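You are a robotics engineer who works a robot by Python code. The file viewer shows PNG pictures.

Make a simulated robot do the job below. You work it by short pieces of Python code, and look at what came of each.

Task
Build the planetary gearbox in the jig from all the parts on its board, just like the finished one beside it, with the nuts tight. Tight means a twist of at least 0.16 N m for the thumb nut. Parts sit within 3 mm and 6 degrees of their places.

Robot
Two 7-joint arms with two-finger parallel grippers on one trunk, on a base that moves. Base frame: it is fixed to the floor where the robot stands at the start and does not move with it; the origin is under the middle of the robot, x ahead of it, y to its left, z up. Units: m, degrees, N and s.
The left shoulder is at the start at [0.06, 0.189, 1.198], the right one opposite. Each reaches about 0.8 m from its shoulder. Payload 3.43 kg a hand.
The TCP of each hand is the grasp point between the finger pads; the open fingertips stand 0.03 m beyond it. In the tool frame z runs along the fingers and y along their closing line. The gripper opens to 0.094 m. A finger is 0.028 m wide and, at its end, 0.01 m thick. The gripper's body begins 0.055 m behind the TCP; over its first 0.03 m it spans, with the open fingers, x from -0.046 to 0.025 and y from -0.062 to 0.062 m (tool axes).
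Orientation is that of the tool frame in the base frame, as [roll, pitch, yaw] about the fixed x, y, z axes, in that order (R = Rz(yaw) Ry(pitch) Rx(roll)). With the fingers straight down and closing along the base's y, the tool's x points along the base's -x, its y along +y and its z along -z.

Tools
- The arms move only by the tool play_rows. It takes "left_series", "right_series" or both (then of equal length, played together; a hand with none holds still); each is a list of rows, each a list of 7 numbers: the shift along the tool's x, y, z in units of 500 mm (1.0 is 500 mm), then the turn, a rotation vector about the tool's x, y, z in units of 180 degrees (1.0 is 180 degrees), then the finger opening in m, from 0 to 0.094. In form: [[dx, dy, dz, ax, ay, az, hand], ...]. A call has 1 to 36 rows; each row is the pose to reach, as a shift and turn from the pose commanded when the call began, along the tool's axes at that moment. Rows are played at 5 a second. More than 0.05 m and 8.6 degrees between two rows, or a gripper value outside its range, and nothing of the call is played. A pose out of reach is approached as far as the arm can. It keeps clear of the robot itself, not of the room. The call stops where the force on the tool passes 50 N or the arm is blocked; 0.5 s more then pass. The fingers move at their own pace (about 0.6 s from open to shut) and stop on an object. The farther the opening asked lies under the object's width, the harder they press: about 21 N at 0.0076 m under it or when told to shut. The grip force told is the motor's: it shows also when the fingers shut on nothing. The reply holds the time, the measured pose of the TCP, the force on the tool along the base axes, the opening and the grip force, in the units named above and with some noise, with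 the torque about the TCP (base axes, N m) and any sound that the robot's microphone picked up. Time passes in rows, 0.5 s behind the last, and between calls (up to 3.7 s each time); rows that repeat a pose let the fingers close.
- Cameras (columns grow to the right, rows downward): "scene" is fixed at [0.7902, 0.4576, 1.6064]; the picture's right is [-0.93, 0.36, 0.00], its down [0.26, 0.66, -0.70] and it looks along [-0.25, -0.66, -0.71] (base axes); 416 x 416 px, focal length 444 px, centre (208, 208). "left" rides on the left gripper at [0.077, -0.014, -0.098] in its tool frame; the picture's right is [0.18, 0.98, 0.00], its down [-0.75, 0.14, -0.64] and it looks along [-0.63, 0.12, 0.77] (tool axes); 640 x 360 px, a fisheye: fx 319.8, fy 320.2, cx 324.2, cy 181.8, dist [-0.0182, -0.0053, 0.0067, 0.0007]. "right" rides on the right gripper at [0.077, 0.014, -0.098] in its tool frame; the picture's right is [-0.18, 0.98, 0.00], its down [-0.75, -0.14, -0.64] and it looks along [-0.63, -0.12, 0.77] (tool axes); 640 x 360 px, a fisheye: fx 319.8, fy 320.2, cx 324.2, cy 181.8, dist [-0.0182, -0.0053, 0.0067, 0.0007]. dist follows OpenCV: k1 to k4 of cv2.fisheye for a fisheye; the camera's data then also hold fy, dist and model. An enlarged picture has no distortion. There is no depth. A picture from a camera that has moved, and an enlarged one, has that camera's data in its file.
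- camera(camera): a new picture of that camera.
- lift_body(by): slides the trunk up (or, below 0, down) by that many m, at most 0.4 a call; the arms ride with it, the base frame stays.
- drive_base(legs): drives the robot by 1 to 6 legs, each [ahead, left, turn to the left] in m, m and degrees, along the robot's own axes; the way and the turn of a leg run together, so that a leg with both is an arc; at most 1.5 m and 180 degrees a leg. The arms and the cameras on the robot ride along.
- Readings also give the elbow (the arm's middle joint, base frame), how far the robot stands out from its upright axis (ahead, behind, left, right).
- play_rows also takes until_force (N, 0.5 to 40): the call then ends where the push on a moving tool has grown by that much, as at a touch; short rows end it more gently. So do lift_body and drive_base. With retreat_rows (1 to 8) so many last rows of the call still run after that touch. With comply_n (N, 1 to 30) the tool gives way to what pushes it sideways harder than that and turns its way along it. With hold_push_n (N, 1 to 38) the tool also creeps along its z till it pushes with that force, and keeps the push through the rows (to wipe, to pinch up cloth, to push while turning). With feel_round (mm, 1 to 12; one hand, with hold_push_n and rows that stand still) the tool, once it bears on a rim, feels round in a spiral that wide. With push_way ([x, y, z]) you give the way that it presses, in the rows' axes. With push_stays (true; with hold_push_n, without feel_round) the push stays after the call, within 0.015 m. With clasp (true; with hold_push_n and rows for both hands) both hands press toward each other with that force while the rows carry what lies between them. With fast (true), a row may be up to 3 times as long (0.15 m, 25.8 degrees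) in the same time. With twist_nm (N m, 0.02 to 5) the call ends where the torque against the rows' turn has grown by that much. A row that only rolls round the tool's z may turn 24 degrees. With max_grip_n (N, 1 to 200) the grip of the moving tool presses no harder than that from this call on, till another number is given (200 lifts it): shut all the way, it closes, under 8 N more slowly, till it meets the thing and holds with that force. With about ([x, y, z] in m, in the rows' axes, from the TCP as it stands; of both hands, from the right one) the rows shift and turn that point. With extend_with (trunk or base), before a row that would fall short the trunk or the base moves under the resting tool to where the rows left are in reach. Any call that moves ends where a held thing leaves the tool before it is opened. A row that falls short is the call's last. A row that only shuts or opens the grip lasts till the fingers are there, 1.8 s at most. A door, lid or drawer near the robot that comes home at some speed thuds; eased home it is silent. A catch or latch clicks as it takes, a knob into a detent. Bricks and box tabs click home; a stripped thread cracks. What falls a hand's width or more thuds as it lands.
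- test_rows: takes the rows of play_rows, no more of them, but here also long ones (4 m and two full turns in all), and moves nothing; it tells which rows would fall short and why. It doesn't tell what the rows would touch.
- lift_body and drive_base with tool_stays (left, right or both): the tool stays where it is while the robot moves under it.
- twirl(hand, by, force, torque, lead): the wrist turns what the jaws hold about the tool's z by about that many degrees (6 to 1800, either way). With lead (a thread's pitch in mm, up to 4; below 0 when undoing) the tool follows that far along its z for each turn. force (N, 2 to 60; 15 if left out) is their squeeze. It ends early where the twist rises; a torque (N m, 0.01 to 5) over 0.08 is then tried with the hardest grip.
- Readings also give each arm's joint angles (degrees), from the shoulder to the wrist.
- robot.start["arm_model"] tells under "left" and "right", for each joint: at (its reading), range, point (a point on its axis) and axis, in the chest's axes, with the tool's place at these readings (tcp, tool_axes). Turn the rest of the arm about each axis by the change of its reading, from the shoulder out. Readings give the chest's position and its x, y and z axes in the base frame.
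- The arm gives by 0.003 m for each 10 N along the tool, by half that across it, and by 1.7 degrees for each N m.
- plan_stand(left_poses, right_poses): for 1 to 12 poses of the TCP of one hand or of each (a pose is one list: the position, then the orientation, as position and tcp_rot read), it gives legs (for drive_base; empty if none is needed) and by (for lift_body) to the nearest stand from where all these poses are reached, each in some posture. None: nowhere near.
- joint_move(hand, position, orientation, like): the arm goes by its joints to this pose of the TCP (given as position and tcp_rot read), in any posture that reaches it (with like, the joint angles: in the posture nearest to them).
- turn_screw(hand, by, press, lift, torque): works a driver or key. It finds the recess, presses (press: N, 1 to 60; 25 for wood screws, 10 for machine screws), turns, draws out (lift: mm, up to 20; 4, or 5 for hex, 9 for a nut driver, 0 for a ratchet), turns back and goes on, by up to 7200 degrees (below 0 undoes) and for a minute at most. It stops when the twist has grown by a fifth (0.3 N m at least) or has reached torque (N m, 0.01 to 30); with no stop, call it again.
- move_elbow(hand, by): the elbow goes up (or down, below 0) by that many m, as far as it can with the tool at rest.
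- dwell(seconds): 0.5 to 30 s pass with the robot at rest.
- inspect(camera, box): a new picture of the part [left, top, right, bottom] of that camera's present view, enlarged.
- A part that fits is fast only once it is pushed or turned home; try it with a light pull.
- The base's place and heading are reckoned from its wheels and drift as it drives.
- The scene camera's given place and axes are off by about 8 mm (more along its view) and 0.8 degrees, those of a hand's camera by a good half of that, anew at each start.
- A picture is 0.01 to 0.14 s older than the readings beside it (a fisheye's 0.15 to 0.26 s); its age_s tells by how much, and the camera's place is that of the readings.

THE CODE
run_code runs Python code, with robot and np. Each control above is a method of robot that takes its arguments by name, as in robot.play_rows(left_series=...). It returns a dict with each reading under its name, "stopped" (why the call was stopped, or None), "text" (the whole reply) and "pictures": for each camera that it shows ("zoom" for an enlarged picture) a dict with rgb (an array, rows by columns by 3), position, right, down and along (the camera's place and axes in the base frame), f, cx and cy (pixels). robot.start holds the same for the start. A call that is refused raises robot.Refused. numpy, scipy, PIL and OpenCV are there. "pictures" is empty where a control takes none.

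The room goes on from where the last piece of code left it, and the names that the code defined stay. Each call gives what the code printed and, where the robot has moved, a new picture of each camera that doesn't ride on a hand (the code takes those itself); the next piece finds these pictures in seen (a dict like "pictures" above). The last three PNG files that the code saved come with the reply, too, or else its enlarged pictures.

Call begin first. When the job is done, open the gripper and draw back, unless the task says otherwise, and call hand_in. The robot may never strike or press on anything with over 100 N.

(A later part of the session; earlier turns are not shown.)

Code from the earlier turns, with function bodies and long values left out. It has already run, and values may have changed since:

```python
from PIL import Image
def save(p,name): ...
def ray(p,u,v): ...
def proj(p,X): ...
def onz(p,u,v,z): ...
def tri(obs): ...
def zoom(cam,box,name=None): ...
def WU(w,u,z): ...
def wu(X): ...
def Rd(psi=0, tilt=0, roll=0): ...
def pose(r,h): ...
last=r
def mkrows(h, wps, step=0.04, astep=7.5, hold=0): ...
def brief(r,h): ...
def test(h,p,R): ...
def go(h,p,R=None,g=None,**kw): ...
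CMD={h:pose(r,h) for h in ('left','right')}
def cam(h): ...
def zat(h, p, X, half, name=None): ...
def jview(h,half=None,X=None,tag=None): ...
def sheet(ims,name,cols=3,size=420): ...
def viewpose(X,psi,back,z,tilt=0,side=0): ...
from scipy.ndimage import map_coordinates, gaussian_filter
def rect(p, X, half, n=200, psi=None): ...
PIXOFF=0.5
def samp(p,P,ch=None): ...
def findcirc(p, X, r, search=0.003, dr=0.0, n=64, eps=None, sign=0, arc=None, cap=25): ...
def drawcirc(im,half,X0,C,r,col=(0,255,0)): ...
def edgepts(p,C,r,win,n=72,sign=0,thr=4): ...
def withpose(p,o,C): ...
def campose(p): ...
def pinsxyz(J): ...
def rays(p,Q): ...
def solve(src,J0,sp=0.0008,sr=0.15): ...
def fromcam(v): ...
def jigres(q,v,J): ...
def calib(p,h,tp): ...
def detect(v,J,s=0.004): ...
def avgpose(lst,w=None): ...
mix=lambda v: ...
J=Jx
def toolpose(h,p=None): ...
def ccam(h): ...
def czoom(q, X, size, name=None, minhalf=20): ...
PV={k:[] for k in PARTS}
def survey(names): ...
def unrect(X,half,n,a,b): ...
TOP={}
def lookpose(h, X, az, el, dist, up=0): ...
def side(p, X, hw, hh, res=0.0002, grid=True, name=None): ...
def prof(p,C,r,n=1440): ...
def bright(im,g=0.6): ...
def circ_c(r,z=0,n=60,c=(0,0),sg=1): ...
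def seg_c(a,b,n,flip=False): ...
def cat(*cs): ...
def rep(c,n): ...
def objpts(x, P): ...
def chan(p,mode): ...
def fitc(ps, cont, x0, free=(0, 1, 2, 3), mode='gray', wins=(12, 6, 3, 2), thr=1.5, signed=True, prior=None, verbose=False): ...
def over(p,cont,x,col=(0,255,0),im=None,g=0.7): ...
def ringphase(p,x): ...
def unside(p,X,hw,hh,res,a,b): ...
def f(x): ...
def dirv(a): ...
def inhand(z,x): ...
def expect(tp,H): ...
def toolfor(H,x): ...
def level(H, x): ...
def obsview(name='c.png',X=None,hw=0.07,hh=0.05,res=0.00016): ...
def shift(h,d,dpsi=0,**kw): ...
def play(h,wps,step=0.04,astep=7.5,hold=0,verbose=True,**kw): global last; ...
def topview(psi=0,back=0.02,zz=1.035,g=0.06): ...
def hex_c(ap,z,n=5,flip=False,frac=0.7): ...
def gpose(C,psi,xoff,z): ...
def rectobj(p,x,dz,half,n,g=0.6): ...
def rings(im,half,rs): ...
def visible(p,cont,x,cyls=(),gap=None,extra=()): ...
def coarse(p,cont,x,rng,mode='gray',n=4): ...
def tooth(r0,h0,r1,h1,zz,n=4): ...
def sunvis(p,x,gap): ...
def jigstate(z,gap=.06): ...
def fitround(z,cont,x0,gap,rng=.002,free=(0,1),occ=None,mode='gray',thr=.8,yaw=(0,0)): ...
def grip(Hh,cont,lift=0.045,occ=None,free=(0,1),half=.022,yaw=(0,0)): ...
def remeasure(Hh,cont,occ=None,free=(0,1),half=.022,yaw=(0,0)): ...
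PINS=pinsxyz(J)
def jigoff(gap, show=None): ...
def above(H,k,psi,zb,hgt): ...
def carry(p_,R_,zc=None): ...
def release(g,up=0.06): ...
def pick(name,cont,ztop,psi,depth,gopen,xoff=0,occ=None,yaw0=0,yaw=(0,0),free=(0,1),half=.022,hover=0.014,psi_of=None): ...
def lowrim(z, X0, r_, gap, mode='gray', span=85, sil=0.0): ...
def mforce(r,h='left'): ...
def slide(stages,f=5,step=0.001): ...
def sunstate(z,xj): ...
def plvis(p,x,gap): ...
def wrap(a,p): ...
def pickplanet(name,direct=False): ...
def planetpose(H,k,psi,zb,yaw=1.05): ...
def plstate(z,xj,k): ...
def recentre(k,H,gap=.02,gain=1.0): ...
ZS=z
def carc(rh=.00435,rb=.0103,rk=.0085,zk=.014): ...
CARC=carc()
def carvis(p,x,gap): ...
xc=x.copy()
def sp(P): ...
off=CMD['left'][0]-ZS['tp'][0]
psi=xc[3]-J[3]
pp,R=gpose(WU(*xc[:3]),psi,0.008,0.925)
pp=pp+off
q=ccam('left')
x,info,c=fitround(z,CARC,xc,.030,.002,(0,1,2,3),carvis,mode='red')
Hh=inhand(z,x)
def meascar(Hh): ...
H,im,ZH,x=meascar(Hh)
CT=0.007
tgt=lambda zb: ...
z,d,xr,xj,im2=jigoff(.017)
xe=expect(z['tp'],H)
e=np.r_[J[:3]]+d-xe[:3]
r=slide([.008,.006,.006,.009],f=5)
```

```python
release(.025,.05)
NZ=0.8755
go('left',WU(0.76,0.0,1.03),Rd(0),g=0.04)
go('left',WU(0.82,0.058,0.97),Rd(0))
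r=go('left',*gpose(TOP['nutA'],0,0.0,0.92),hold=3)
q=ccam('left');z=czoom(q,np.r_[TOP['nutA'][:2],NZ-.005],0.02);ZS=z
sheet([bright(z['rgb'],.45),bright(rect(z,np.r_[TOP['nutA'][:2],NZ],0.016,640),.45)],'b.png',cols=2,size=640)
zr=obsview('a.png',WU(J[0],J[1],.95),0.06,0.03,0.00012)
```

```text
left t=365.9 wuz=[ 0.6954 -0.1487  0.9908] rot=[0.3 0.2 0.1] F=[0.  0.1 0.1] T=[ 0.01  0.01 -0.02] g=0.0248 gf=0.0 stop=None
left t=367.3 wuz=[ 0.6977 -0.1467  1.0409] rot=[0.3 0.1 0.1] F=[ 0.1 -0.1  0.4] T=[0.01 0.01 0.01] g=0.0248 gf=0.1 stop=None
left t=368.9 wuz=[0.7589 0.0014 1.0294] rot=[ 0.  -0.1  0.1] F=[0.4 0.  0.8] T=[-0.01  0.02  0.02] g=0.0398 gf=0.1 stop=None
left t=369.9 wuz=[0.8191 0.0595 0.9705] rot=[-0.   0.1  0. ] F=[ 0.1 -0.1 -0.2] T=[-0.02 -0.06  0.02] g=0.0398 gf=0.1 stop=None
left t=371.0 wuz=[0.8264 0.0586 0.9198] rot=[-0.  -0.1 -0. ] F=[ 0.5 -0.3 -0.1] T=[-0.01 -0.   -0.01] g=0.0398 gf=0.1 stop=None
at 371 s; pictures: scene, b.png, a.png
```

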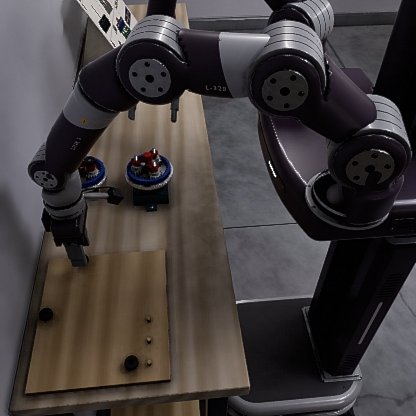

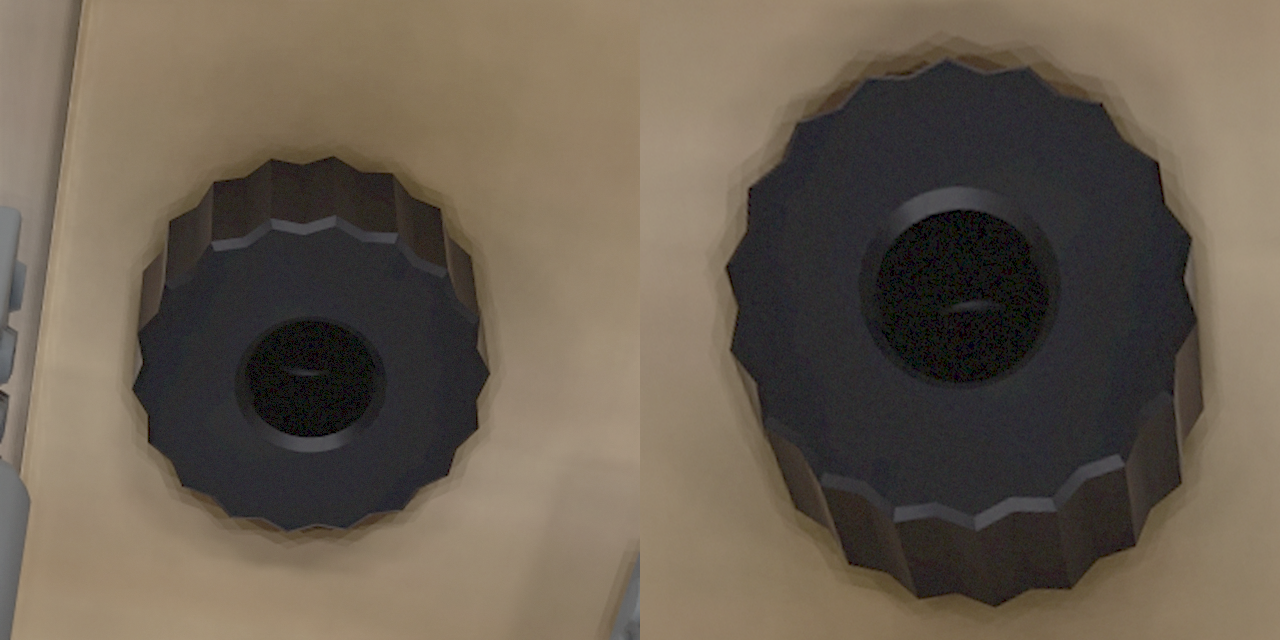

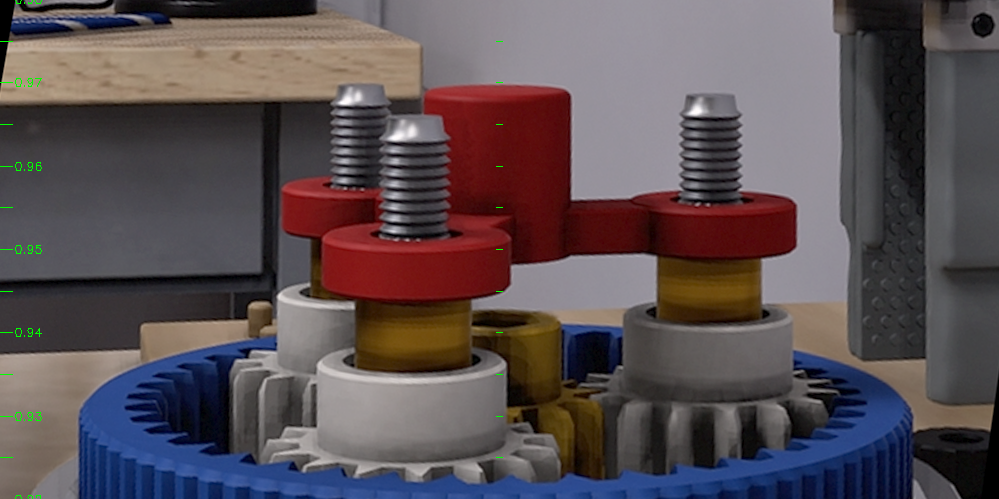

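```python
_chan=chan
def chan(p,mode):
    if mode=='dark':
        if 'c_dark' not in p: p['c_dark']=gaussian_filter(255*(gaussian_filter(p['rgb'].astype(np.float32).mean(-1),1.0)/255)**0.5,0.5)
        return p['c_dark']
    return _chan(p,mode)
def pol(r_,a,z): return (r_*np.cos(np.radians(a)),r_*np.sin(np.radians(a)),z)
star=lambda rp,rv,z,n=2: rep(cat(seg_c(pol(rp,0,z),pol(rv,10,z),n),seg_c(pol(rv,-10,z),pol(rp,0,z),n)),18)
NUTC=cat(star(.01175,.0110,0),circ_c(.00505,0,32),circ_c(.0043,-.0007,32))
x0=np.array([.8288,.0578,NZ,3,0,0])
for fr in ((0,1,3),(0,1,2,3)):
    x,info,c=fitround(ZS,NUTC,x0,.04,.001,fr,mode='dark',yaw=(4,2));print(x,info)
for p in PV['nutA']:print(fitround(p,NUTC,x0,.094,.002,(0,1,3),mode='dark',yaw=(4,2))[:2])
print(fitc([ZS]+PV['nutA'],NUTC,x,signed=False,mode='dark',wins=(6,4,3)))
Image.fromarray(over(ZS,c,x,g=.45)).save('a.png')
```

```text
[0.8288 0.0578 0.8755 0.4081 0.     0.    ] n=115/136 inl=74 med=0.74
[0.8285 0.0577 0.876  0.8927 0.     0.    ] n=119/136 inl=67 med=0.79
(array([0.8288, 0.0579, 0.8755, 5.1475, 0.    , 0.    ]), 'n=129/136 inl=75 med=0.67')
(array([0.8278, 0.0575, 0.8755, 5.6151, 0.    , 0.    ]), 'n=109/122 inl=83 med=0.44')
(array([0.8289, 0.0578, 0.8753, 1.0123, 0.    , 0.    ]), 'n=308/408 inl=149 med=1.03')
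at 371 s; pictures: a.png
```

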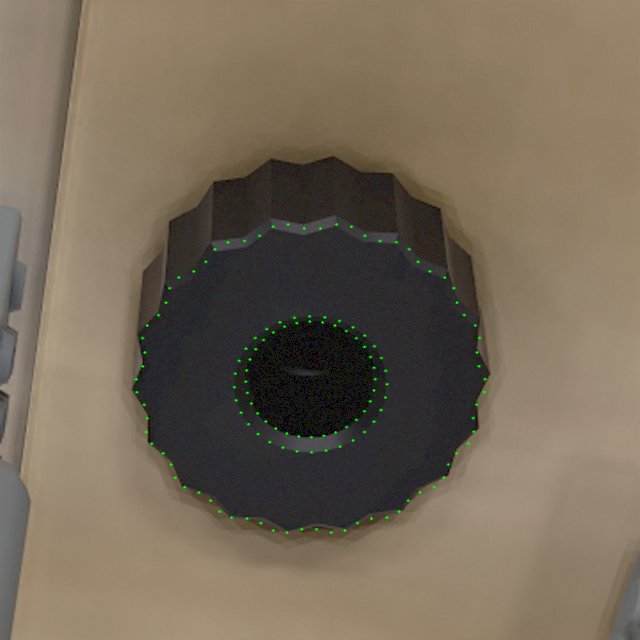

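```python
NUTC=cat(star(.01175,.0110,0,4),circ_c(.00505,0,32),circ_c(.0043,-.0007,32))
def nutphase(p,x):
    d=wu(p['position'])-x[:3];a0=np.arctan2(d[1],d[0])+np.pi
    a=a0+np.radians(np.linspace(-80,80,480,endpoint=False));P=np.stack([np.cos(a),np.sin(a),0*a],1)*.0114
    xx=np.array(x,float);xx[3]=0;q=proj(p,objpts(xx,P))-PIXOFF;V=map_coordinates(chan(p,'dark'),[q[:,1],q[:,0]],order=1);V=V-V.mean()
    return np.degrees(np.angle(np.sum(-V*np.exp(18j*a))))/18
def fitnut(z,x0,gap,rng=.002,phase=True):
    x,info,c=fitround(z,NUTC,x0,gap,rng,(0,1),mode='dark')
    if phase: x[3]=nutphase(z,x)
    x,info,c=fitround(z,NUTC,x,gap,.0006,(0,1),mode='dark');return x,info,c
NH=0.016
def gripnut(z,x0,psi0=0,depth=.008):
    x,info,c=fitnut(z,x0,.04,.003);print('hover',x,info);im0=over(z,c,x,g=.45)
    off=CMD['left'][0]-z['tp'][0];psi=psi0+wrap(x[3]-psi0,20)
    pp,R=gpose(WU(*x[:3]),psi,0,NZ+.044);pp=pp+off
    go('left',pp,R,g=0.036,verbose=False)
    go('left',pp-[0,0,.014+depth],step=0.008,hold=2,until_force=5)
    q=ccam('left');z=czoom(q,WU(*x[:3])-[0,0,.005],.02)
    x,info,c=fitnut(z,x,.036,.002,False);Hh=inhand(z,x);print('down',x,info,Hh[0]);im1=over(z,c,x,g=.45)
    dv=np.array([Hh[0][0],Hh[0][1],0])
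    go('left',CMD['left'][0]+CMD['left'][1].apply(dv),hold=2,verbose=False);Hh=(Hh[0]-dv,Hh[1])
    r=go('left',CMD['left'][0],g=0.0,hold=4)
    r=shift('left',[0,0,.03],step=0.012,hold=2)
    q=ccam('left');x0=expect(q['tp'],Hh);z=czoom(q,WU(*x0[:3])-[0,0,.005],.02)
    x,info,c=fitnut(z,x0,last['left_gripper_width'],.002,False);H=inhand(z,x);print('held',x,info,H[0])
    return H,[im0,im1,over(z,c,x,g=.45)]
H,ims=gripnut(ZS,x0)
r=carry(*above(H,0,0,J[2]+.003,NH),1.035)
z,d,xr,xj,im2=jigoff(.023);xe=expect(z['tp'],H);e=wu(PINS[0])+d-xe[:3];print('needed',e)
sheet(ims+[im2],'b.png',cols=2,size=500)
zr=obsview('a.png',PINS[0]+[0,0,.003],0.03,0.03,0.00008)
```

```text
hover [0.8288 0.0578 0.8755 3.8427 0.     0.    ] n=142/208 inl=87 med=0.74
left t=373.2 wuz=[0.8277 0.0581 0.8973] rot=[0.2  0.01 3.8 ] F=[ 0.1 -0.2 -0.1] T=[-0.01 -0.01  0.  ] g=0.0354 gf=0.1 stop=None
down [0.8281 0.0574 0.8755 3.8427 0.     0.    ] n=156/208 inl=63 med=1.17 [ 0.0005 -0.0006  0.0221]
left t=375.3 wuz=[0.8285 0.0576 0.8992] rot=[0.2  0.01 3.8 ] F=[ 0.1  0.2 -0. ] T=[0.01 0.01 0.01] g=0.0232 gf=21.4 stop=None
left t=376.4 wuz=[0.8273 0.0573 0.9273] rot=[0.2  0.11 3.8 ] F=[-0.1 -0.3  0. ] T=[-0.03 -0.03 -0.01] g=0.0232 gf=21.1 stop=None
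held [ 0.8278  0.0567  0.9054  3.9066 -0.0316  0.1719] n=119/165 inl=46 med=1.58 [ 0.0004 -0.0002  0.0221]
left t=381.2 wuz=[ 0.7142 -0.1483  1.0103] rot=[-0.1  0.1  0. ] F=[-0.   0.2 -0.2] T=[0.02 0.01 0.  ] g=0.0232 gf=20.7 stop=None
ring [ 0.6872 -0.1496  0.933   0.6339  0.      0.    ] n=145/225 inl=135 med=0.47
pins [ 0.6872 -0.1498  0.9688  0.581   0.      0.    ] n=45/72 inl=33 med=0.33
needed [ 0.     -0.0002 -0.0194]
at 381 s; pictures: scene, b.png, a.png
```

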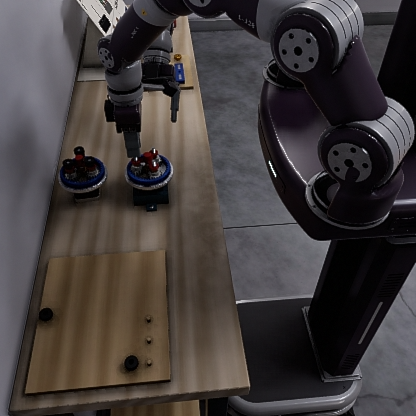

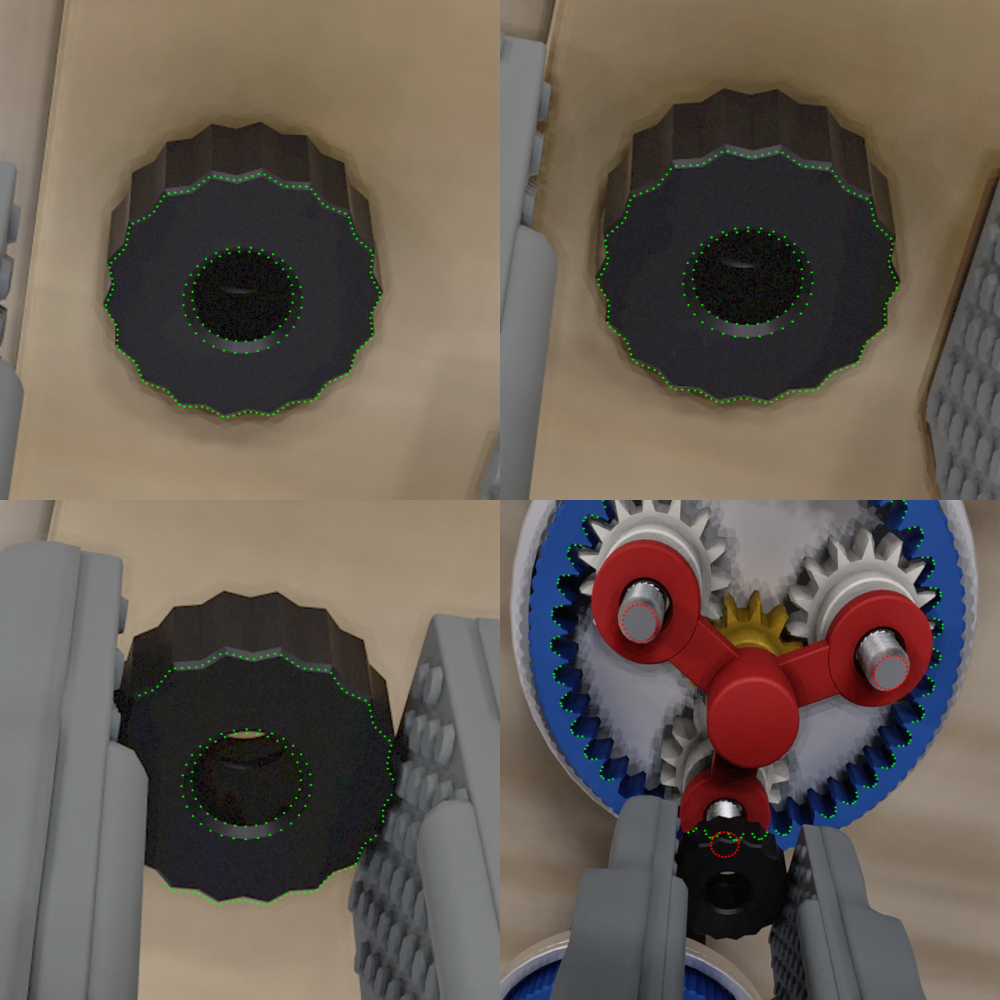

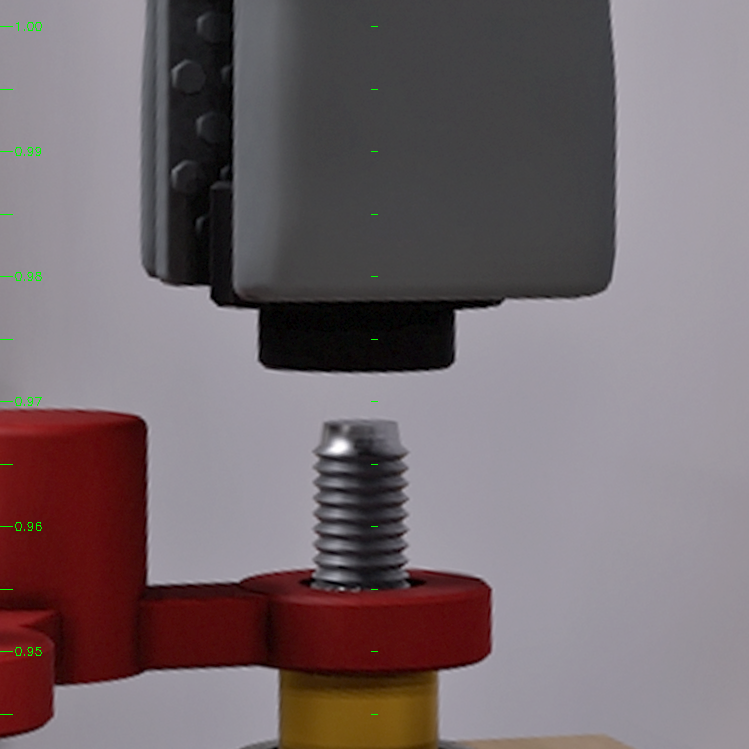

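```python
shift('left',[0.0002,-0.0002,0],hold=1)
r=shift('left',[0,0,-0.018],step=0.0006,until_force=3)
print(wu(CMD['left'][0]));print([l for l in r['text'].split('\n') if 'allow' in l or 'sound' in l or 'heard' in l])
zr=obsview('a.png',PINS[0]+[0,0,.003],0.03,0.025,0.00008)
```

```text
left t=381.7 wuz=[ 0.7142 -0.1483  1.0103] rot=[-0.1  0.1  0. ] F=[ 0.8  0.3 -0.7] T=[ 0.   -0.01  0.  ] g=0.0232 gf=21.6 stop=None
left t=387.0 wuz=[ 0.7136 -0.1496  0.9978] rot=[ 0.   0.2 -0. ] F=[-0.  -0.2 -0.2] T=[ 0.09  0.08 -0.03] g=0.0232 gf=21.3 stop=stopped in row 24 (left hand): the force on the tool changed by as much as was asked; the commanded pos
[ 0.7148 -0.15    0.9978]
["left joints allow a turn about the tool's z of: [210.0, -130.0]"]
at 387 s; pictures: scene, a.png
```

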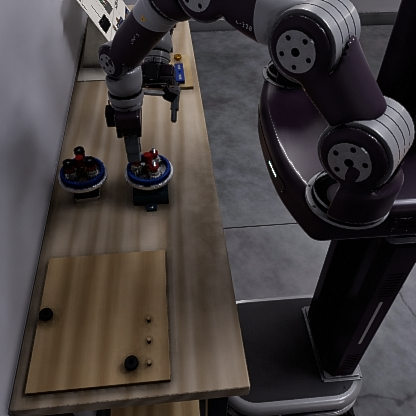

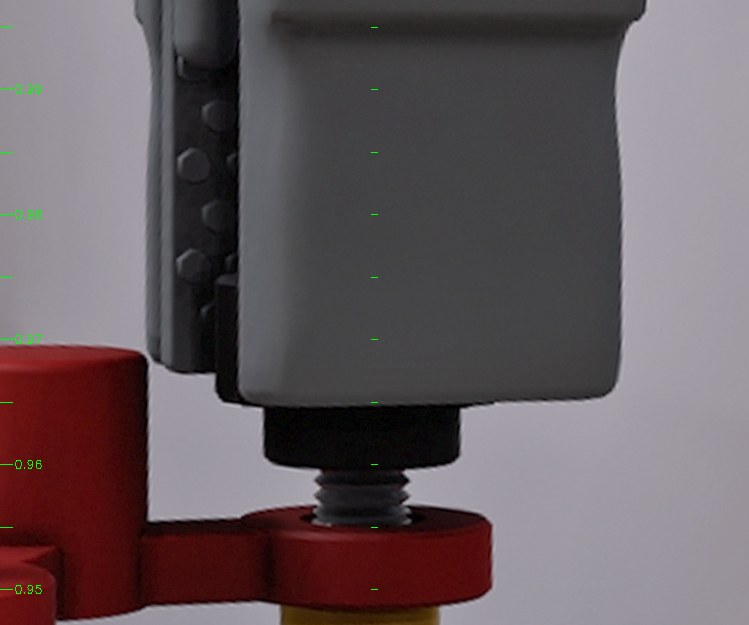

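```python
LEAD=0.00125
def psi_of(R): return (R*Rd().inv()).as_euler('xyz',degrees=True)[2]
def tz(r): return r['left_wrist_torque'][2]
NS={}
def stroke(k,psi0,amp=20,push=0.0,twist=0.1,astep=8,grip=12,first=False):
    S=NS[k];C=S['xy']
    if not first:
        go('left',np.r_[C,S['z']],Rd(psi0+amp),g=0.031,astep=22,hold=1,verbose=False)
        r=go('left',CMD['left'][0],g=0.0,hold=2,verbose=False,max_grip_n=grip)
    else: r=last
    F0=mforce(r);a0=psi_of(CMD['left'][1]);da=a0-(psi0-amp)
    if push: go('left',np.r_[C,S['z']-push],verbose=False)
    r=go('left',np.r_[C,S['z']-push-LEAD*da/360],Rd(psi0-amp),astep=astep,hold=2,verbose=False,twist_nm=twist)
    turned=a0-psi_of(pose(r,'left')[1]);S['turn']+=turned;F=mforce(r)
    snd=[l for l in r['text'].split('\n') if 'sound' in l.lower() or 'heard' in l.lower()]
    print(f"turn {turned:5.1f} tot {S['turn']:6.0f} z {S['z']:.4f} F0 {F0.round(1)} F {F.round(1)} T {wu(r['left_wrist_torque']).round(2)} g {r['left_gripper_width']} gf {r['left_finger_force']}",(r['stopped'] or '')[:110],snd or '')
    if r['stopped'] is None:
        S['z']-=LEAD*da/360
        Fm=(F+F0)/2
        if np.hypot(*Fm[:2])>0.8: S['xy']=C+WU(Fm[0],Fm[1],0)[:2]*0.0001
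        go('left',CMD['left'][0],g=0.031,hold=1,verbose=False)
    return r
NS[0]=dict(xy=CMD['left'][0][:2].copy(),z=CMD['left'][0][2],turn=0)
r=stroke(0,0,push=0.0008,first=True)
for i in range(9):
    if r['stopped']: break
    r=stroke(0,0,push=0.0006)
zr=obsview('a.png',PINS[0]+[0,0,.003],0.03,0.025,0.00008)
```

```text
turn  20.0 tot     20 z 0.9978 F0 [-0.  -0.2 -0.2] F [-0.7 -2.6  2.4] T [-0.04 -0.    0.03] g 0.0232 gf 21.2  
turn  39.9 tot     60 z 0.9977 F0 [ 0.  -0.2  0.1] F [ 2.6 -0.9  2.6] T [ 0.03 -0.06  0.03] g 0.0232 gf 12.1  
turn  40.1 tot    100 z 0.9976 F0 [-0.3 -0.2  0.1] F [-1.  -0.6  0. ] T [-0.01 -0.    0.01] g 0.023 gf 12.4  
turn  40.0 tot    140 z 0.9975 F0 [-0.3 -0.   0.2] F [-1.3 -1.1  2.5] T [-0.04  0.04  0.02] g 0.0227 gf 12.3  
turn  40.1 tot    180 z 0.9973 F0 [-0.3 -0.2  0.6] F [ 0.  -0.2  2.3] T [ 0.03 -0.02  0.03] g 0.0223 gf 12.2  
turn  40.2 tot    220 z 0.9972 F0 [-0.6 -0.1  0. ] F [-0.5  0.  -0.1] T [-0.18  0.02 -0.01] g 0.0225 gf 12.4  
turn  40.2 tot    260 z 0.9970 F0 [-0.4 -0.2  0.1] F [-0.8  0.1 -0.1] T [-0.08  0.04 -0.01] g 0.0227 gf 12.4  
turn  40.0 tot    300 z 0.9969 F0 [-0.3 -0.2  0.1] F [ 2.3 -2.3  2.5] T [-0.08 -0.    0.01] g 0.0229 gf 12.2  
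turn  40.0 tot    340 z 0.9968 F0 [-0.1 -0.4  0.2] F [-0.8  0.1  2.8] T [ 0.04  0.02 -0.02] g 0.0233 gf 12.4  
turn  39.9 tot    380 z 0.9966 F0 [-0.5 -0.   0.1] F [-0.8  0.1 -0.2] T [-0.09  0.   -0.05] g 0.0232 gf 12.3
at 433 s; pictures: scene, a.png
```

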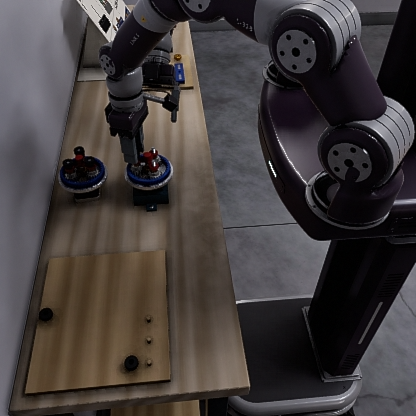

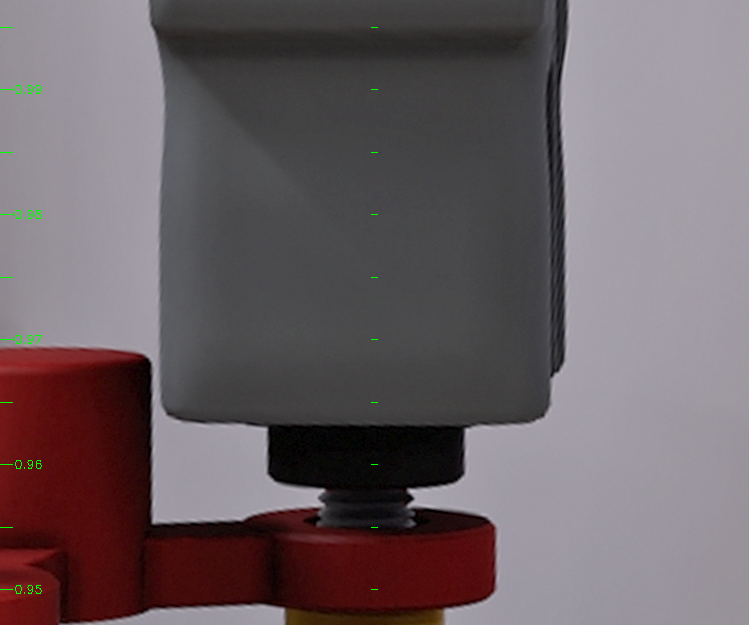

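```python
for i in range(20):
    r=stroke(0,0,push=0.0)
    if r['stopped']: break
zr=obsview('a.png',PINS[0]+[0,0,.003],0.03,0.025,0.00008)
```

```text
turn  40.0 tot    420 z 0.9965 F0 [-0.5  0.  -0.2] F [-0.9 -0.3  0. ] T [-0.04  0.04  0.04] g 0.0233 gf 12.5  
turn  39.8 tot    460 z 0.9963 F0 [-0.1  0.  -0.1] F [-0.8  0.1 -0.1] T [-0.07  0.04  0.  ] g 0.023 gf 12.2  
turn  40.0 tot    500 z 0.9962 F0 [0.  0.2 1. ] F [-1.   0.1  2.6] T [-0.02  0.    0.04] g 0.0225 gf 12.2  
turn  40.0 tot    540 z 0.9961 F0 [-0.2 -0.4 -0.1] F [ 2.3 -0.9  0.2] T [-0.02 -0.1   0.03] g 0.0225 gf 12.7  
turn  40.1 tot    580 z 0.9959 F0 [ 0.3 -0.3 -0.1] F [-0.5  0.1 -0.3] T [-0.12  0.02  0.  ] g 0.0223 gf 12.3  
turn  39.9 tot    620 z 0.9958 F0 [ 1.3 -0.3  0.1] F [ 2.  -1.2 -0.4] T [ 0.03 -0.07  0.01] g 0.023 gf 12.6  
turn  40.3 tot    660 z 0.9957 F0 [-0.2  0.6  0. ] F [ 2.3 -0.7 -0.1] T [-0.01 -0.08  0.01] g 0.0229 gf 12.5  
turn  40.1 tot    701 z 0.9955 F0 [-0.4  0.5  1.1] F [-0.5 -0.6  2.6] T [-0.08  0.05  0.04] g 0.0232 gf 12.5  
turn  40.0 tot    741 z 0.9954 F0 [-0.4 -0.2  0.2] F [-0.8 -0.  -0.1] T [-0.05 -0.   -0.01] g 0.0232 gf 12.5  
turn  40.0 tot    781 z 0.9952 F0 [0.2 0.1 0.4] F [-1.5 -2.1  0.1] T [-0.05  0.03  0.04] g 0.0231 gf 12.0  
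turn  40.3 tot    821 z 0.9951 F0 [ 0.3 -0.3  0.2] F [ 2.8 -0.7 -0.1] T [-0.02 -0.09  0.02] g 0.0228 gf 12.4  
turn  40.0 tot    861 z 0.9950 F0 [-0.4 -0.2  0.2] F [-0.9 -0.1  0.3] T [-0.05  0.04  0.03] g 0.0227 gf 12.5  
turn  40.3 tot    901 z 0.9948 F0 [-0.7  0.1  0.1] F [-0.7 -0.2 -0.1] T [ 0.03 -0.08  0.02] g 0.0226 gf 10.3  
turn  39.8 tot    941 z 0.9947 F0 [-0.1  0.7  0. ] F [-0.1 -0.7 -0.2] T [-0.01 -0.04 -0.01] g 0.0225 gf 12.0  
turn  40.3 tot    981 z 0.9945 F0 [-0.4 -0.3  0.1] F [-0.1 -0.5  0.3] T [-0.06 -0.03 -0.01] g 0.0229 gf 12.3  
turn  39.9 tot   1021 z 0.9944 F0 [-0.1 -0.   0. ] F [-0.9 -0.7  0.1] T [-0.06 -0.03  0.05] g 0.0233 gf 12.5  
turn  39.9 tot   1061 z 0.9943 F0 [-0.6  0.2  0.1] F [-0.3 -0.4  2.2] T [-0.01  0.01 -0.03] g 0.0233 gf 12.9  
turn  40.1 tot   1101 z 0.9941 F0 [ 1.5  0.1 -0.2] F [ 2.6 -0.9  0.3] T [ 0.02 -0.05  0.02] g 0.0232 gf 12.5  
turn  40.3 tot   1141 z 0.9940 F0 [-0.2  0.6  1.1] F [-0.8 -1.5  2.4] T [-0.04 -0.01  0.03] g 0.0231 gf 13.1  
turn  40.2 tot   1182 z 0.9938 F0 [ 0.4 -0.4  0.1] F [ 2.7 -1.5  2.1] T [-0.07 -0.05  0.02] g 0.0231 gf 12.4
at 522 s; pictures: scene, a.png
```

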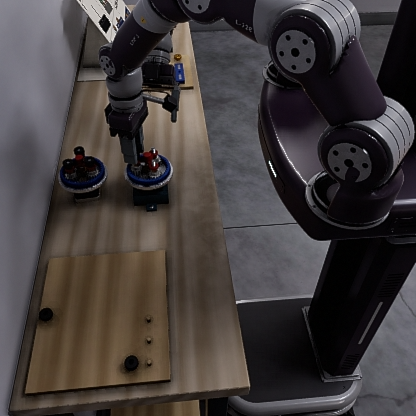

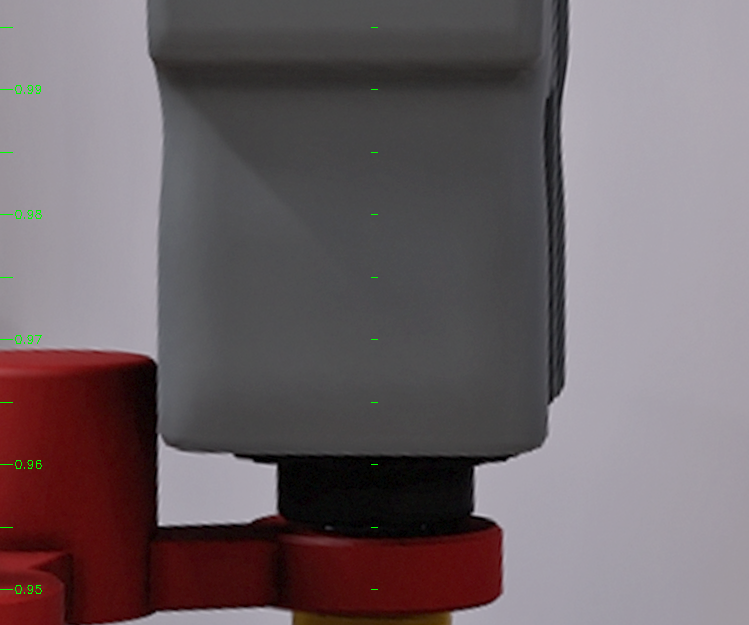

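```python
def centre_on(k,psi0,ztop):
    S=NS[k]
    go('left',np.r_[S['xy'],S['z']],Rd(psi0),g=0.031,hold=3,verbose=False)
    q=ccam('left');x0=np.r_[wu(PINS[k])[:2],ztop,0,0,0];z=czoom(q,WU(*x0[:3])-[0,0,.004],.022)
    cp=circ_c(.003,0,24);xp0=np.r_[wu(PINS[k]),0,0,0]
    zz,d,xr,xj,im2=jigoff(.031);e=wu(PINS[k])+d-wu(zz['tp'][0]);print('pin - tcp',e)
    x0[:3]+=d
    x,info,c=fitnut(z,x0,.031,.002);print(x,info,'in hand',inhand(z,x)[0])
    return e,over(z,c,x,g=.45)
print(wu(np.r_[NS[0]['xy'],0]))
e,im=centre_on(0,0,0.9722);Image.fromarray(im).save('b.png')
NS[0]['xy']=NS[0]['xy']+WU(e[0],e[1],0)[:2]
for i in range(12):
    r=stroke(0,0,push=0.0,astep=5)
    if r['stopped']: break
print(r['text'][:520])
zr=obsview('a.png',PINS[0]+[0,0,.003],0.03,0.025,0.00008)
```

```text
[ 0.7157 -0.1508  0.    ]
ring [ 0.6878 -0.1501  0.9322  0.2071  0.      0.    ] n=135/217 inl=127 med=0.44
pins [ 0.6882 -0.1506  0.9681  0.581   0.      0.    ] n=67/72 inl=41 med=0.74
pin - tcp [-0.001   0.0005 -0.0266]
[ 0.7144 -0.1507  0.9711 -1.3759  0.      0.    ] n=170/199 inl=92 med=0.80 in hand [ 0.0012 -0.0003  0.0236]
turn  39.9 tot   1222 z 0.9937 F0 [ 1.1 -0.   1.5] F [ 3.2 -0.3  2.4] T [-0.   -0.06 -0.02] g 0.0227 gf 12.3  
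turn  39.8 tot   1261 z 0.9936 F0 [-0.3 -0.2  0.2] F [-0.7 -0.3  0. ] T [ 0.14 -0.02  0.01] g 0.0224 gf 12.8  
turn  40.0 tot   1301 z 0.9934 F0 [-0.4 -0.3  0.1] F [-0.9  0.   0.1] T [-0.16  0.05 -0.02] g 0.0223 gf 12.6  
turn  40.1 tot   1341 z 0.9933 F0 [-0.5  0.1  1.3] F [-0.8 -0.8  0.2] T [ 0.02  0.06 -0.02] g 0.0227 gf 12.3  
turn  39.5 tot   1381 z 0.9932 F0 [-0.3 -0.4  0. ] F [-0.5 -0.4  0.2] T [-0.05  0.03 -0.01] g 0.0228 gf 11.8  
turn  38.7 tot   1420 z 0.9930 F0 [-0.6  0.1  0.1] F [-1.6  0.8  0.9] T [-0.06  0.   -0.05] g 0.0225 gf 11.1 stopped in row 9 (left hand): the torque grew by the amount asked; the commanded pose is now the measured one 
time: 556.1
left_position: [0.6496, -0.334, 0.9928]
left_tcp_rot: [179.9, -0.1, 145.8]
left_force: [-1.3, 1.2, 0.9]
left_wrist_torque: [-0.06, 0.02, -0.05]
left_gripper_width: 0.0225
left_finger_force: 11.1
left_joint angles: [-41.7, 40.6, 25.5, 71.2, 0.0, 42.7, 23.0]
left_elbow: [0.5341, -0.1558, 1.3763]
right_position: [0.5628, -0.4808, 0.981]
right_tcp_rot: [179.5, 46.0, -116.5]
right_force: [-1.0, 0.2, -0.5]
right_wrist_torque: [-0.01, 0.01, -0.02]
right_gripper_width: 0.0939
right_finger_force: 0.1
right_joint
at 556 s; pictures: scene, b.png, a.png
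```

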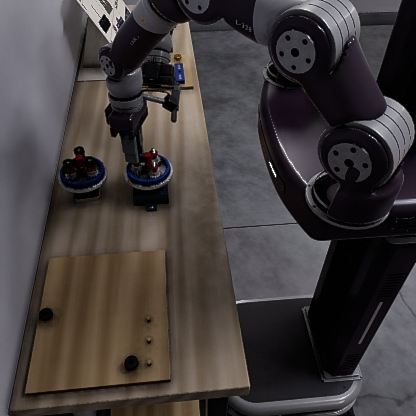

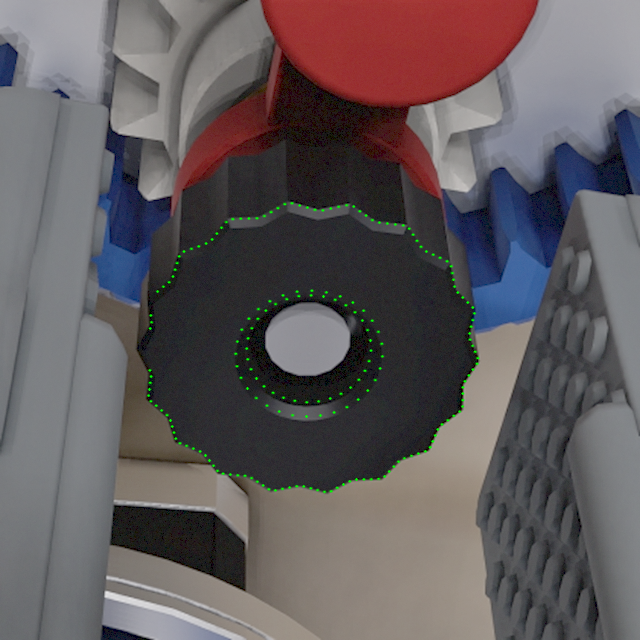

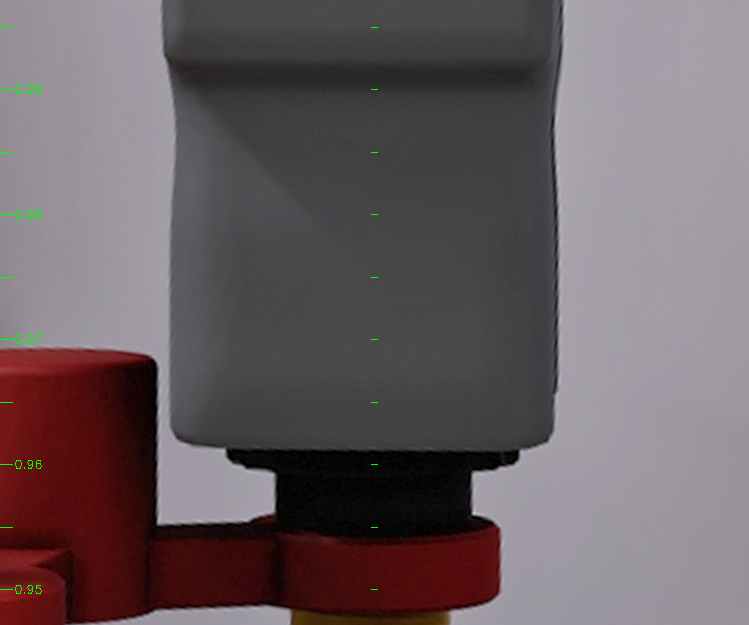

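```python
def meanT(n=4):
    global last
    T=[];F=[]
    for i in range(n):
        r=robot.dwell(seconds=0.5);last=r;T.append(r['left_wrist_torque']);F.append(r['left_mean force'])
    return wu(np.mean(T,0)),wu(np.mean(F,0)),r
def tighten(k,psi0,target=0.24,stepd=2.0,grip=200):
    S=NS[k];a=psi_of(CMD['left'][1])
    go('left',CMD['left'][0],g=0.031,hold=1,verbose=False)
    a=a+20*np.floor((psi0+22-a)/20)
    p=np.r_[S['xy'],S['z']-0.001]
    go('left',p,Rd(a),astep=20,hold=1,verbose=False)
    T0,F0,r=meanT();print('open',T0.round(3),F0.round(1))
    go('left',p,g=0.0,hold=3,verbose=False,max_grip_n=grip)
    T,F,r=meanT();print('shut',round(a,1),T.round(3),F.round(1),r['left_gripper_width'],r['left_finger_force'])
    while a-stepd>psi0-21:
        a-=stepd
        r=go('left',p,Rd(a),astep=1,hold=1,verbose=False)
        snd=[l for l in r['text'].split('\n') if 'sound' in l.lower() or 'heard' in l.lower()]
        T,F,r=meanT(3);print(round(a,1),round(psi_of(pose(r,'left')[1]),1),T.round(3),F.round(1),r['left_gripper_width'],r['left_finger_force'],snd or '')
        if abs(T[2]-T0[2])>target: break
tighten(0,0)
```

```text
open [-0.004 -0.022  0.005] [-0.1  0.   0. ]
shut 21.3 [-0.089 -0.014 -0.03 ] [-2.   1.8  0. ] 0.0223 20.9
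19.3 19.5 [ 0.075 -0.007  0.043] [-0.5  2.5  0.1] 0.0223 21.3 
17.3 17.5 [-0.002  0.034  0.057] [-2.3  2.7  0.2] 0.0221 20.8 
15.3 15.5 [-0.123 -0.044 -0.02 ] [-1.2  1.7 -0. ] 0.0221 20.6 
13.3 13.4 [0.009 0.044 0.043] [-2.5  2.5  0.6] 0.0221 20.8 
11.3 11.6 [0.135 0.024 0.05 ] [-1.   2.9 -0.1] 0.0221 20.8 
9.3 9.6 [0.138 0.101 0.013] [-2.7  2.9  0.6] 0.0221 20.7 
7.3 7.4 [0.15  0.107 0.043] [-2.8  3.   0.7] 0.0221 21.1 
5.3 5.4 [0.155 0.091 0.027] [-2.6  2.6  0.3] 0.0221 21.1 
3.3 3.8 [0.038 0.1   0.063] [-3.   3.1  0.8] 0.0221 20.6 
1.3 1.6 [0.081 0.095 0.053] [-2.7  3.   0.5] 0.0221 21.4 
-0.7 -0.5 [0.05  0.107 0.047] [-2.8  2.9  0.7] 0.0221 21.2 
-2.7 -2.5 [0.075 0.104 0.057] [-3.2  2.9  0.6] 0.0221 21.2 
-4.7 -4.6 [0.076 0.101 0.057] [-2.7  3.1  0.6] 0.0221 20.6 
-6.7 -6.6 [0.053 0.122 0.047] [-2.9  2.8  0.7] 0.0221 21.5 
-8.7 -8.3 [0.119 0.009 0.06 ] [-2.5  3.4  0.1] 0.0221 20.8 
-10.7 -10.5 [0.008 0.009 0.057] [-0.8  3.2  0.1] 0.0221 21.1 
-12.7 -12.5 [0.04  0.129 0.043] [-2.8  3.1  0.8] 0.0221 21.3 
-14.7 -14.5 [0.041 0.025 0.06 ] [-0.9  2.7  0. ] 0.0221 20.8 
-16.7 -16.5 [0.018 0.047 0.047] [-2.7  2.9  0.8] 0.0221 20.8 
-18.7 -18.3 [0.009 0.13  0.053] [-2.9  3.3  0.6] 0.0221 21.0 
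-20.7 -20.2 [0.023 0.017 0.073] [-1.   2.6  0.1] 0.0221 21.9
at 610 s; pictures: scene
```

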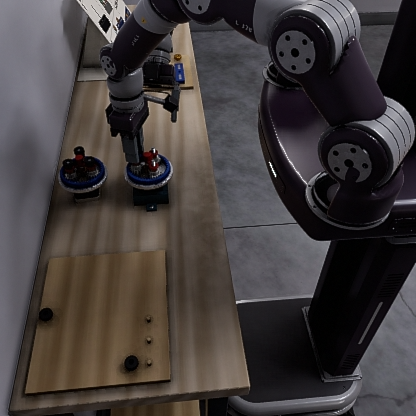

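```python
NS[0]['xy']=NS[0]['xy']+WU(-.0004,.0005,0)[:2]
NS[0]['z']-=0.00015
tighten(0,0,stepd=5)
q=ccam('left');z1=czoom(q,PINS[0],.022)
zr=obsview('a.png',PINS[0]+[0,0,-.005],0.02,0.015,0.00005)
```

```text
open [ 0.    0.   -0.01] [ 0.1 -0.2  0.2]
shut 19.3 [-0.009 -0.041 -0.008] [-1.4  2.2  0.1] 0.0221 20.8
14.3 14.6 [0.075 0.004 0.067] [-0.6  3.2  0.2] 0.0221 21.1 
9.3 9.6 [-0.113 -0.004  0.06 ] [-1.3  0.8  0.1] 0.0221 21.0 
4.3 4.8 [-0.095  0.005  0.043] [-1.   0.3 -0.1] 0.0221 21.0 
-0.7 -0.2 [ 0.043 -0.019  0.077] [-0.3  3.2  0.4] 0.0221 21.4 
-5.7 -5.2 [ 0.046 -0.029  0.073] [-0.5  3.   0.2] 0.0221 20.8 
-10.7 -10.3 [ 0.214 -0.037  0.087] [0.  2.8 0.1] 0.0221 21.3 
-15.7 -15.6 [0.073 0.048 0.1  ] [-2.4  3.2  1. ] 0.0221 21.2 
-20.7 -20.2 [ 0.178 -0.044  0.097] [-0.3  3.   0. ] 0.0221 21.0
at 640 s; pictures: scene, a.png
```

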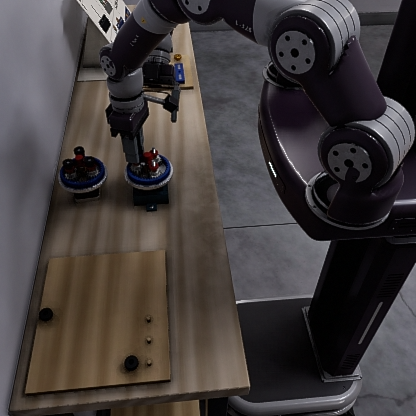

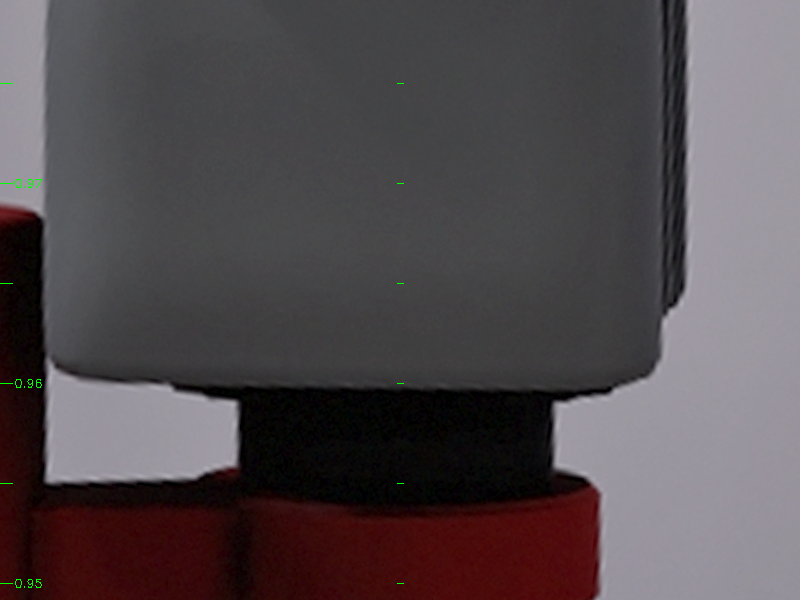

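```python
NS[0]['xy']=NS[0]['xy']+WU(-.0001,.0005,0)[:2]
def tighten(k,psi0,target=0.225,stepd=5.0,grip=200):
    S=NS[k];a=psi_of(CMD['left'][1])
    go('left',CMD['left'][0],g=0.031,hold=1,verbose=False)
    a=a+20*np.floor((psi0+22-a)/20)
    p=np.r_[S['xy'],S['z']-0.001]
    go('left',p,Rd(a),astep=20,hold=1,verbose=False)
    go('left',p,g=0.0,hold=3,verbose=False,max_grip_n=grip)
    out=[];Fs=[];done=False
    while a-stepd>psi0-22:
        a-=stepd
        r=go('left',p,Rd(a),astep=2.5,hold=1,verbose=False)
        snd=[l for l in r['text'].split('\n') if 'sound' in l.lower() or 'heard' in l.lower()]
        if snd or r['stopped']: print(snd,r['stopped'])
        T,F,r=meanT(3);out.append(round(float(T[2]),3));Fs.append(F)
        if T[2]>target:
            T,F,r=meanT(8);print('confirm',T.round(3))
            if T[2]>target-0.01: done=True;break
    Fm=np.mean(Fs,0);print(out,Fm.round(1),r['left_gripper_width'],r['left_finger_force'])
    if np.hypot(*Fm[:2])>1.2: S['xy']=S['xy']+WU(Fm[0],Fm[1],0)[:2]*0.00012
    S['z']-=0.0001
    return done
for i in range(3):
    if tighten(0,0): break
```

```text
[0.097, 0.093, 0.113, 0.107, 0.12, 0.13, 0.117, 0.113] [-0.2 -0.2  0. ] 0.0222 21.4
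[0.083, 0.12, 0.13, 0.133, 0.113, 0.067, 0.077, -0.01] [-0.1 -0.1  0.4] 0.0224 21.4
[0.063, 0.117, 0.14, 0.127, 0.11, 0.113, 0.11, 0.077] [ 0.  -0.3  0.1] 0.0225 20.9
at 701 s; pictures: scene
```

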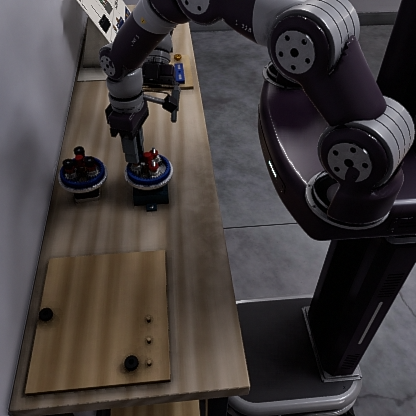

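```python
def nutang(k,gap,ztop=0.9712):
    q=ccam('left');x0=np.r_[wu(PINS[k])[:2],ztop,0,0,0];z=czoom(q,WU(*x0[:3])-[0,0,.003],.018)
    c=visible(z,cat(circ_c(.003,J[2]-ztop,24),circ_c(.00505,0,32),circ_c(.0043,-.0007,32)),x0,(),gap)
    x=coarse(z,c,x0,[(.002,10),(.002,10),(0,0),(0,0)],'dark')
    best=[]
    for yw in np.arange(-10,10,0.5):
        xx=x.copy();xx[3]=yw;cc=visible(z,star(.01175,.011,0,4),xx,(),gap) if not best else cc
        qq=proj(z,objpts(xx,cc[0]))-PIXOFF;best.append(map_coordinates(z['gmdark'],[qq[:,1],qq[:,0]],order=1).mean())
    x[3]=np.arange(-10,10,0.5)[np.argmax(best)]
    return x[3],over(z,cc,x,g=.45)
S=NS[0];p=np.r_[S['xy'],S['z']-0.001]
go('left',CMD['left'][0],g=0.031,hold=1,verbose=False)
go('left',p,Rd(0),hold=2,verbose=False);a0,im0=nutang(0,.031);print('nut',a0)
a=a0+20*np.floor((22-a0)/20)
go('left',p,Rd(a),hold=1,verbose=False)
r=go('left',p,g=0.0,hold=3,max_grip_n=200);ims=[im0]
for i in range(4):
    a-=4
    r=go('left',p,Rd(a),astep=4,verbose=False);t1=r['left_wrist_torque'][2]
    an,im=nutang(0,.022);ims.append(im)
    T,F,r=meanT(3)
    print(a,'nut',an,'T',t1,T.round(3),r['left_gripper_width'])
go('left',CMD['left'][0],g=0.031,hold=1,verbose=False)
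go('left',p,Rd(0),hold=2,verbose=False);a1,im=nutang(0,.031);print('nut',a1);ims.append(im)
sheet(ims,'a.png',cols=3,size=450)
```

```text
nut -2.0
left t=705.8 wuz=[ 0.7138 -0.1493  0.9926] rot=[ 0.02 -0.1  18.3 ] F=[-0.3  0.   0.4] T=[-0.04  0.02  0.01] g=0.023 gf=20.3 stop=None
14.0 nut -3.0 T 0.11 [-0.004  0.013  0.047] 0.023
10.0 nut 8.0 T 0.1 [-0.071 -0.054 -0.047] 0.0224
6.0 nut 7.5 T 0.2 [-0.048 -0.013  0.117] 0.0221
2.0 nut 5.5 T 0.32 [-0.029 -0.019  0.137] 0.0221
nut -2.5
at 715 s; pictures: scene, a.png
```

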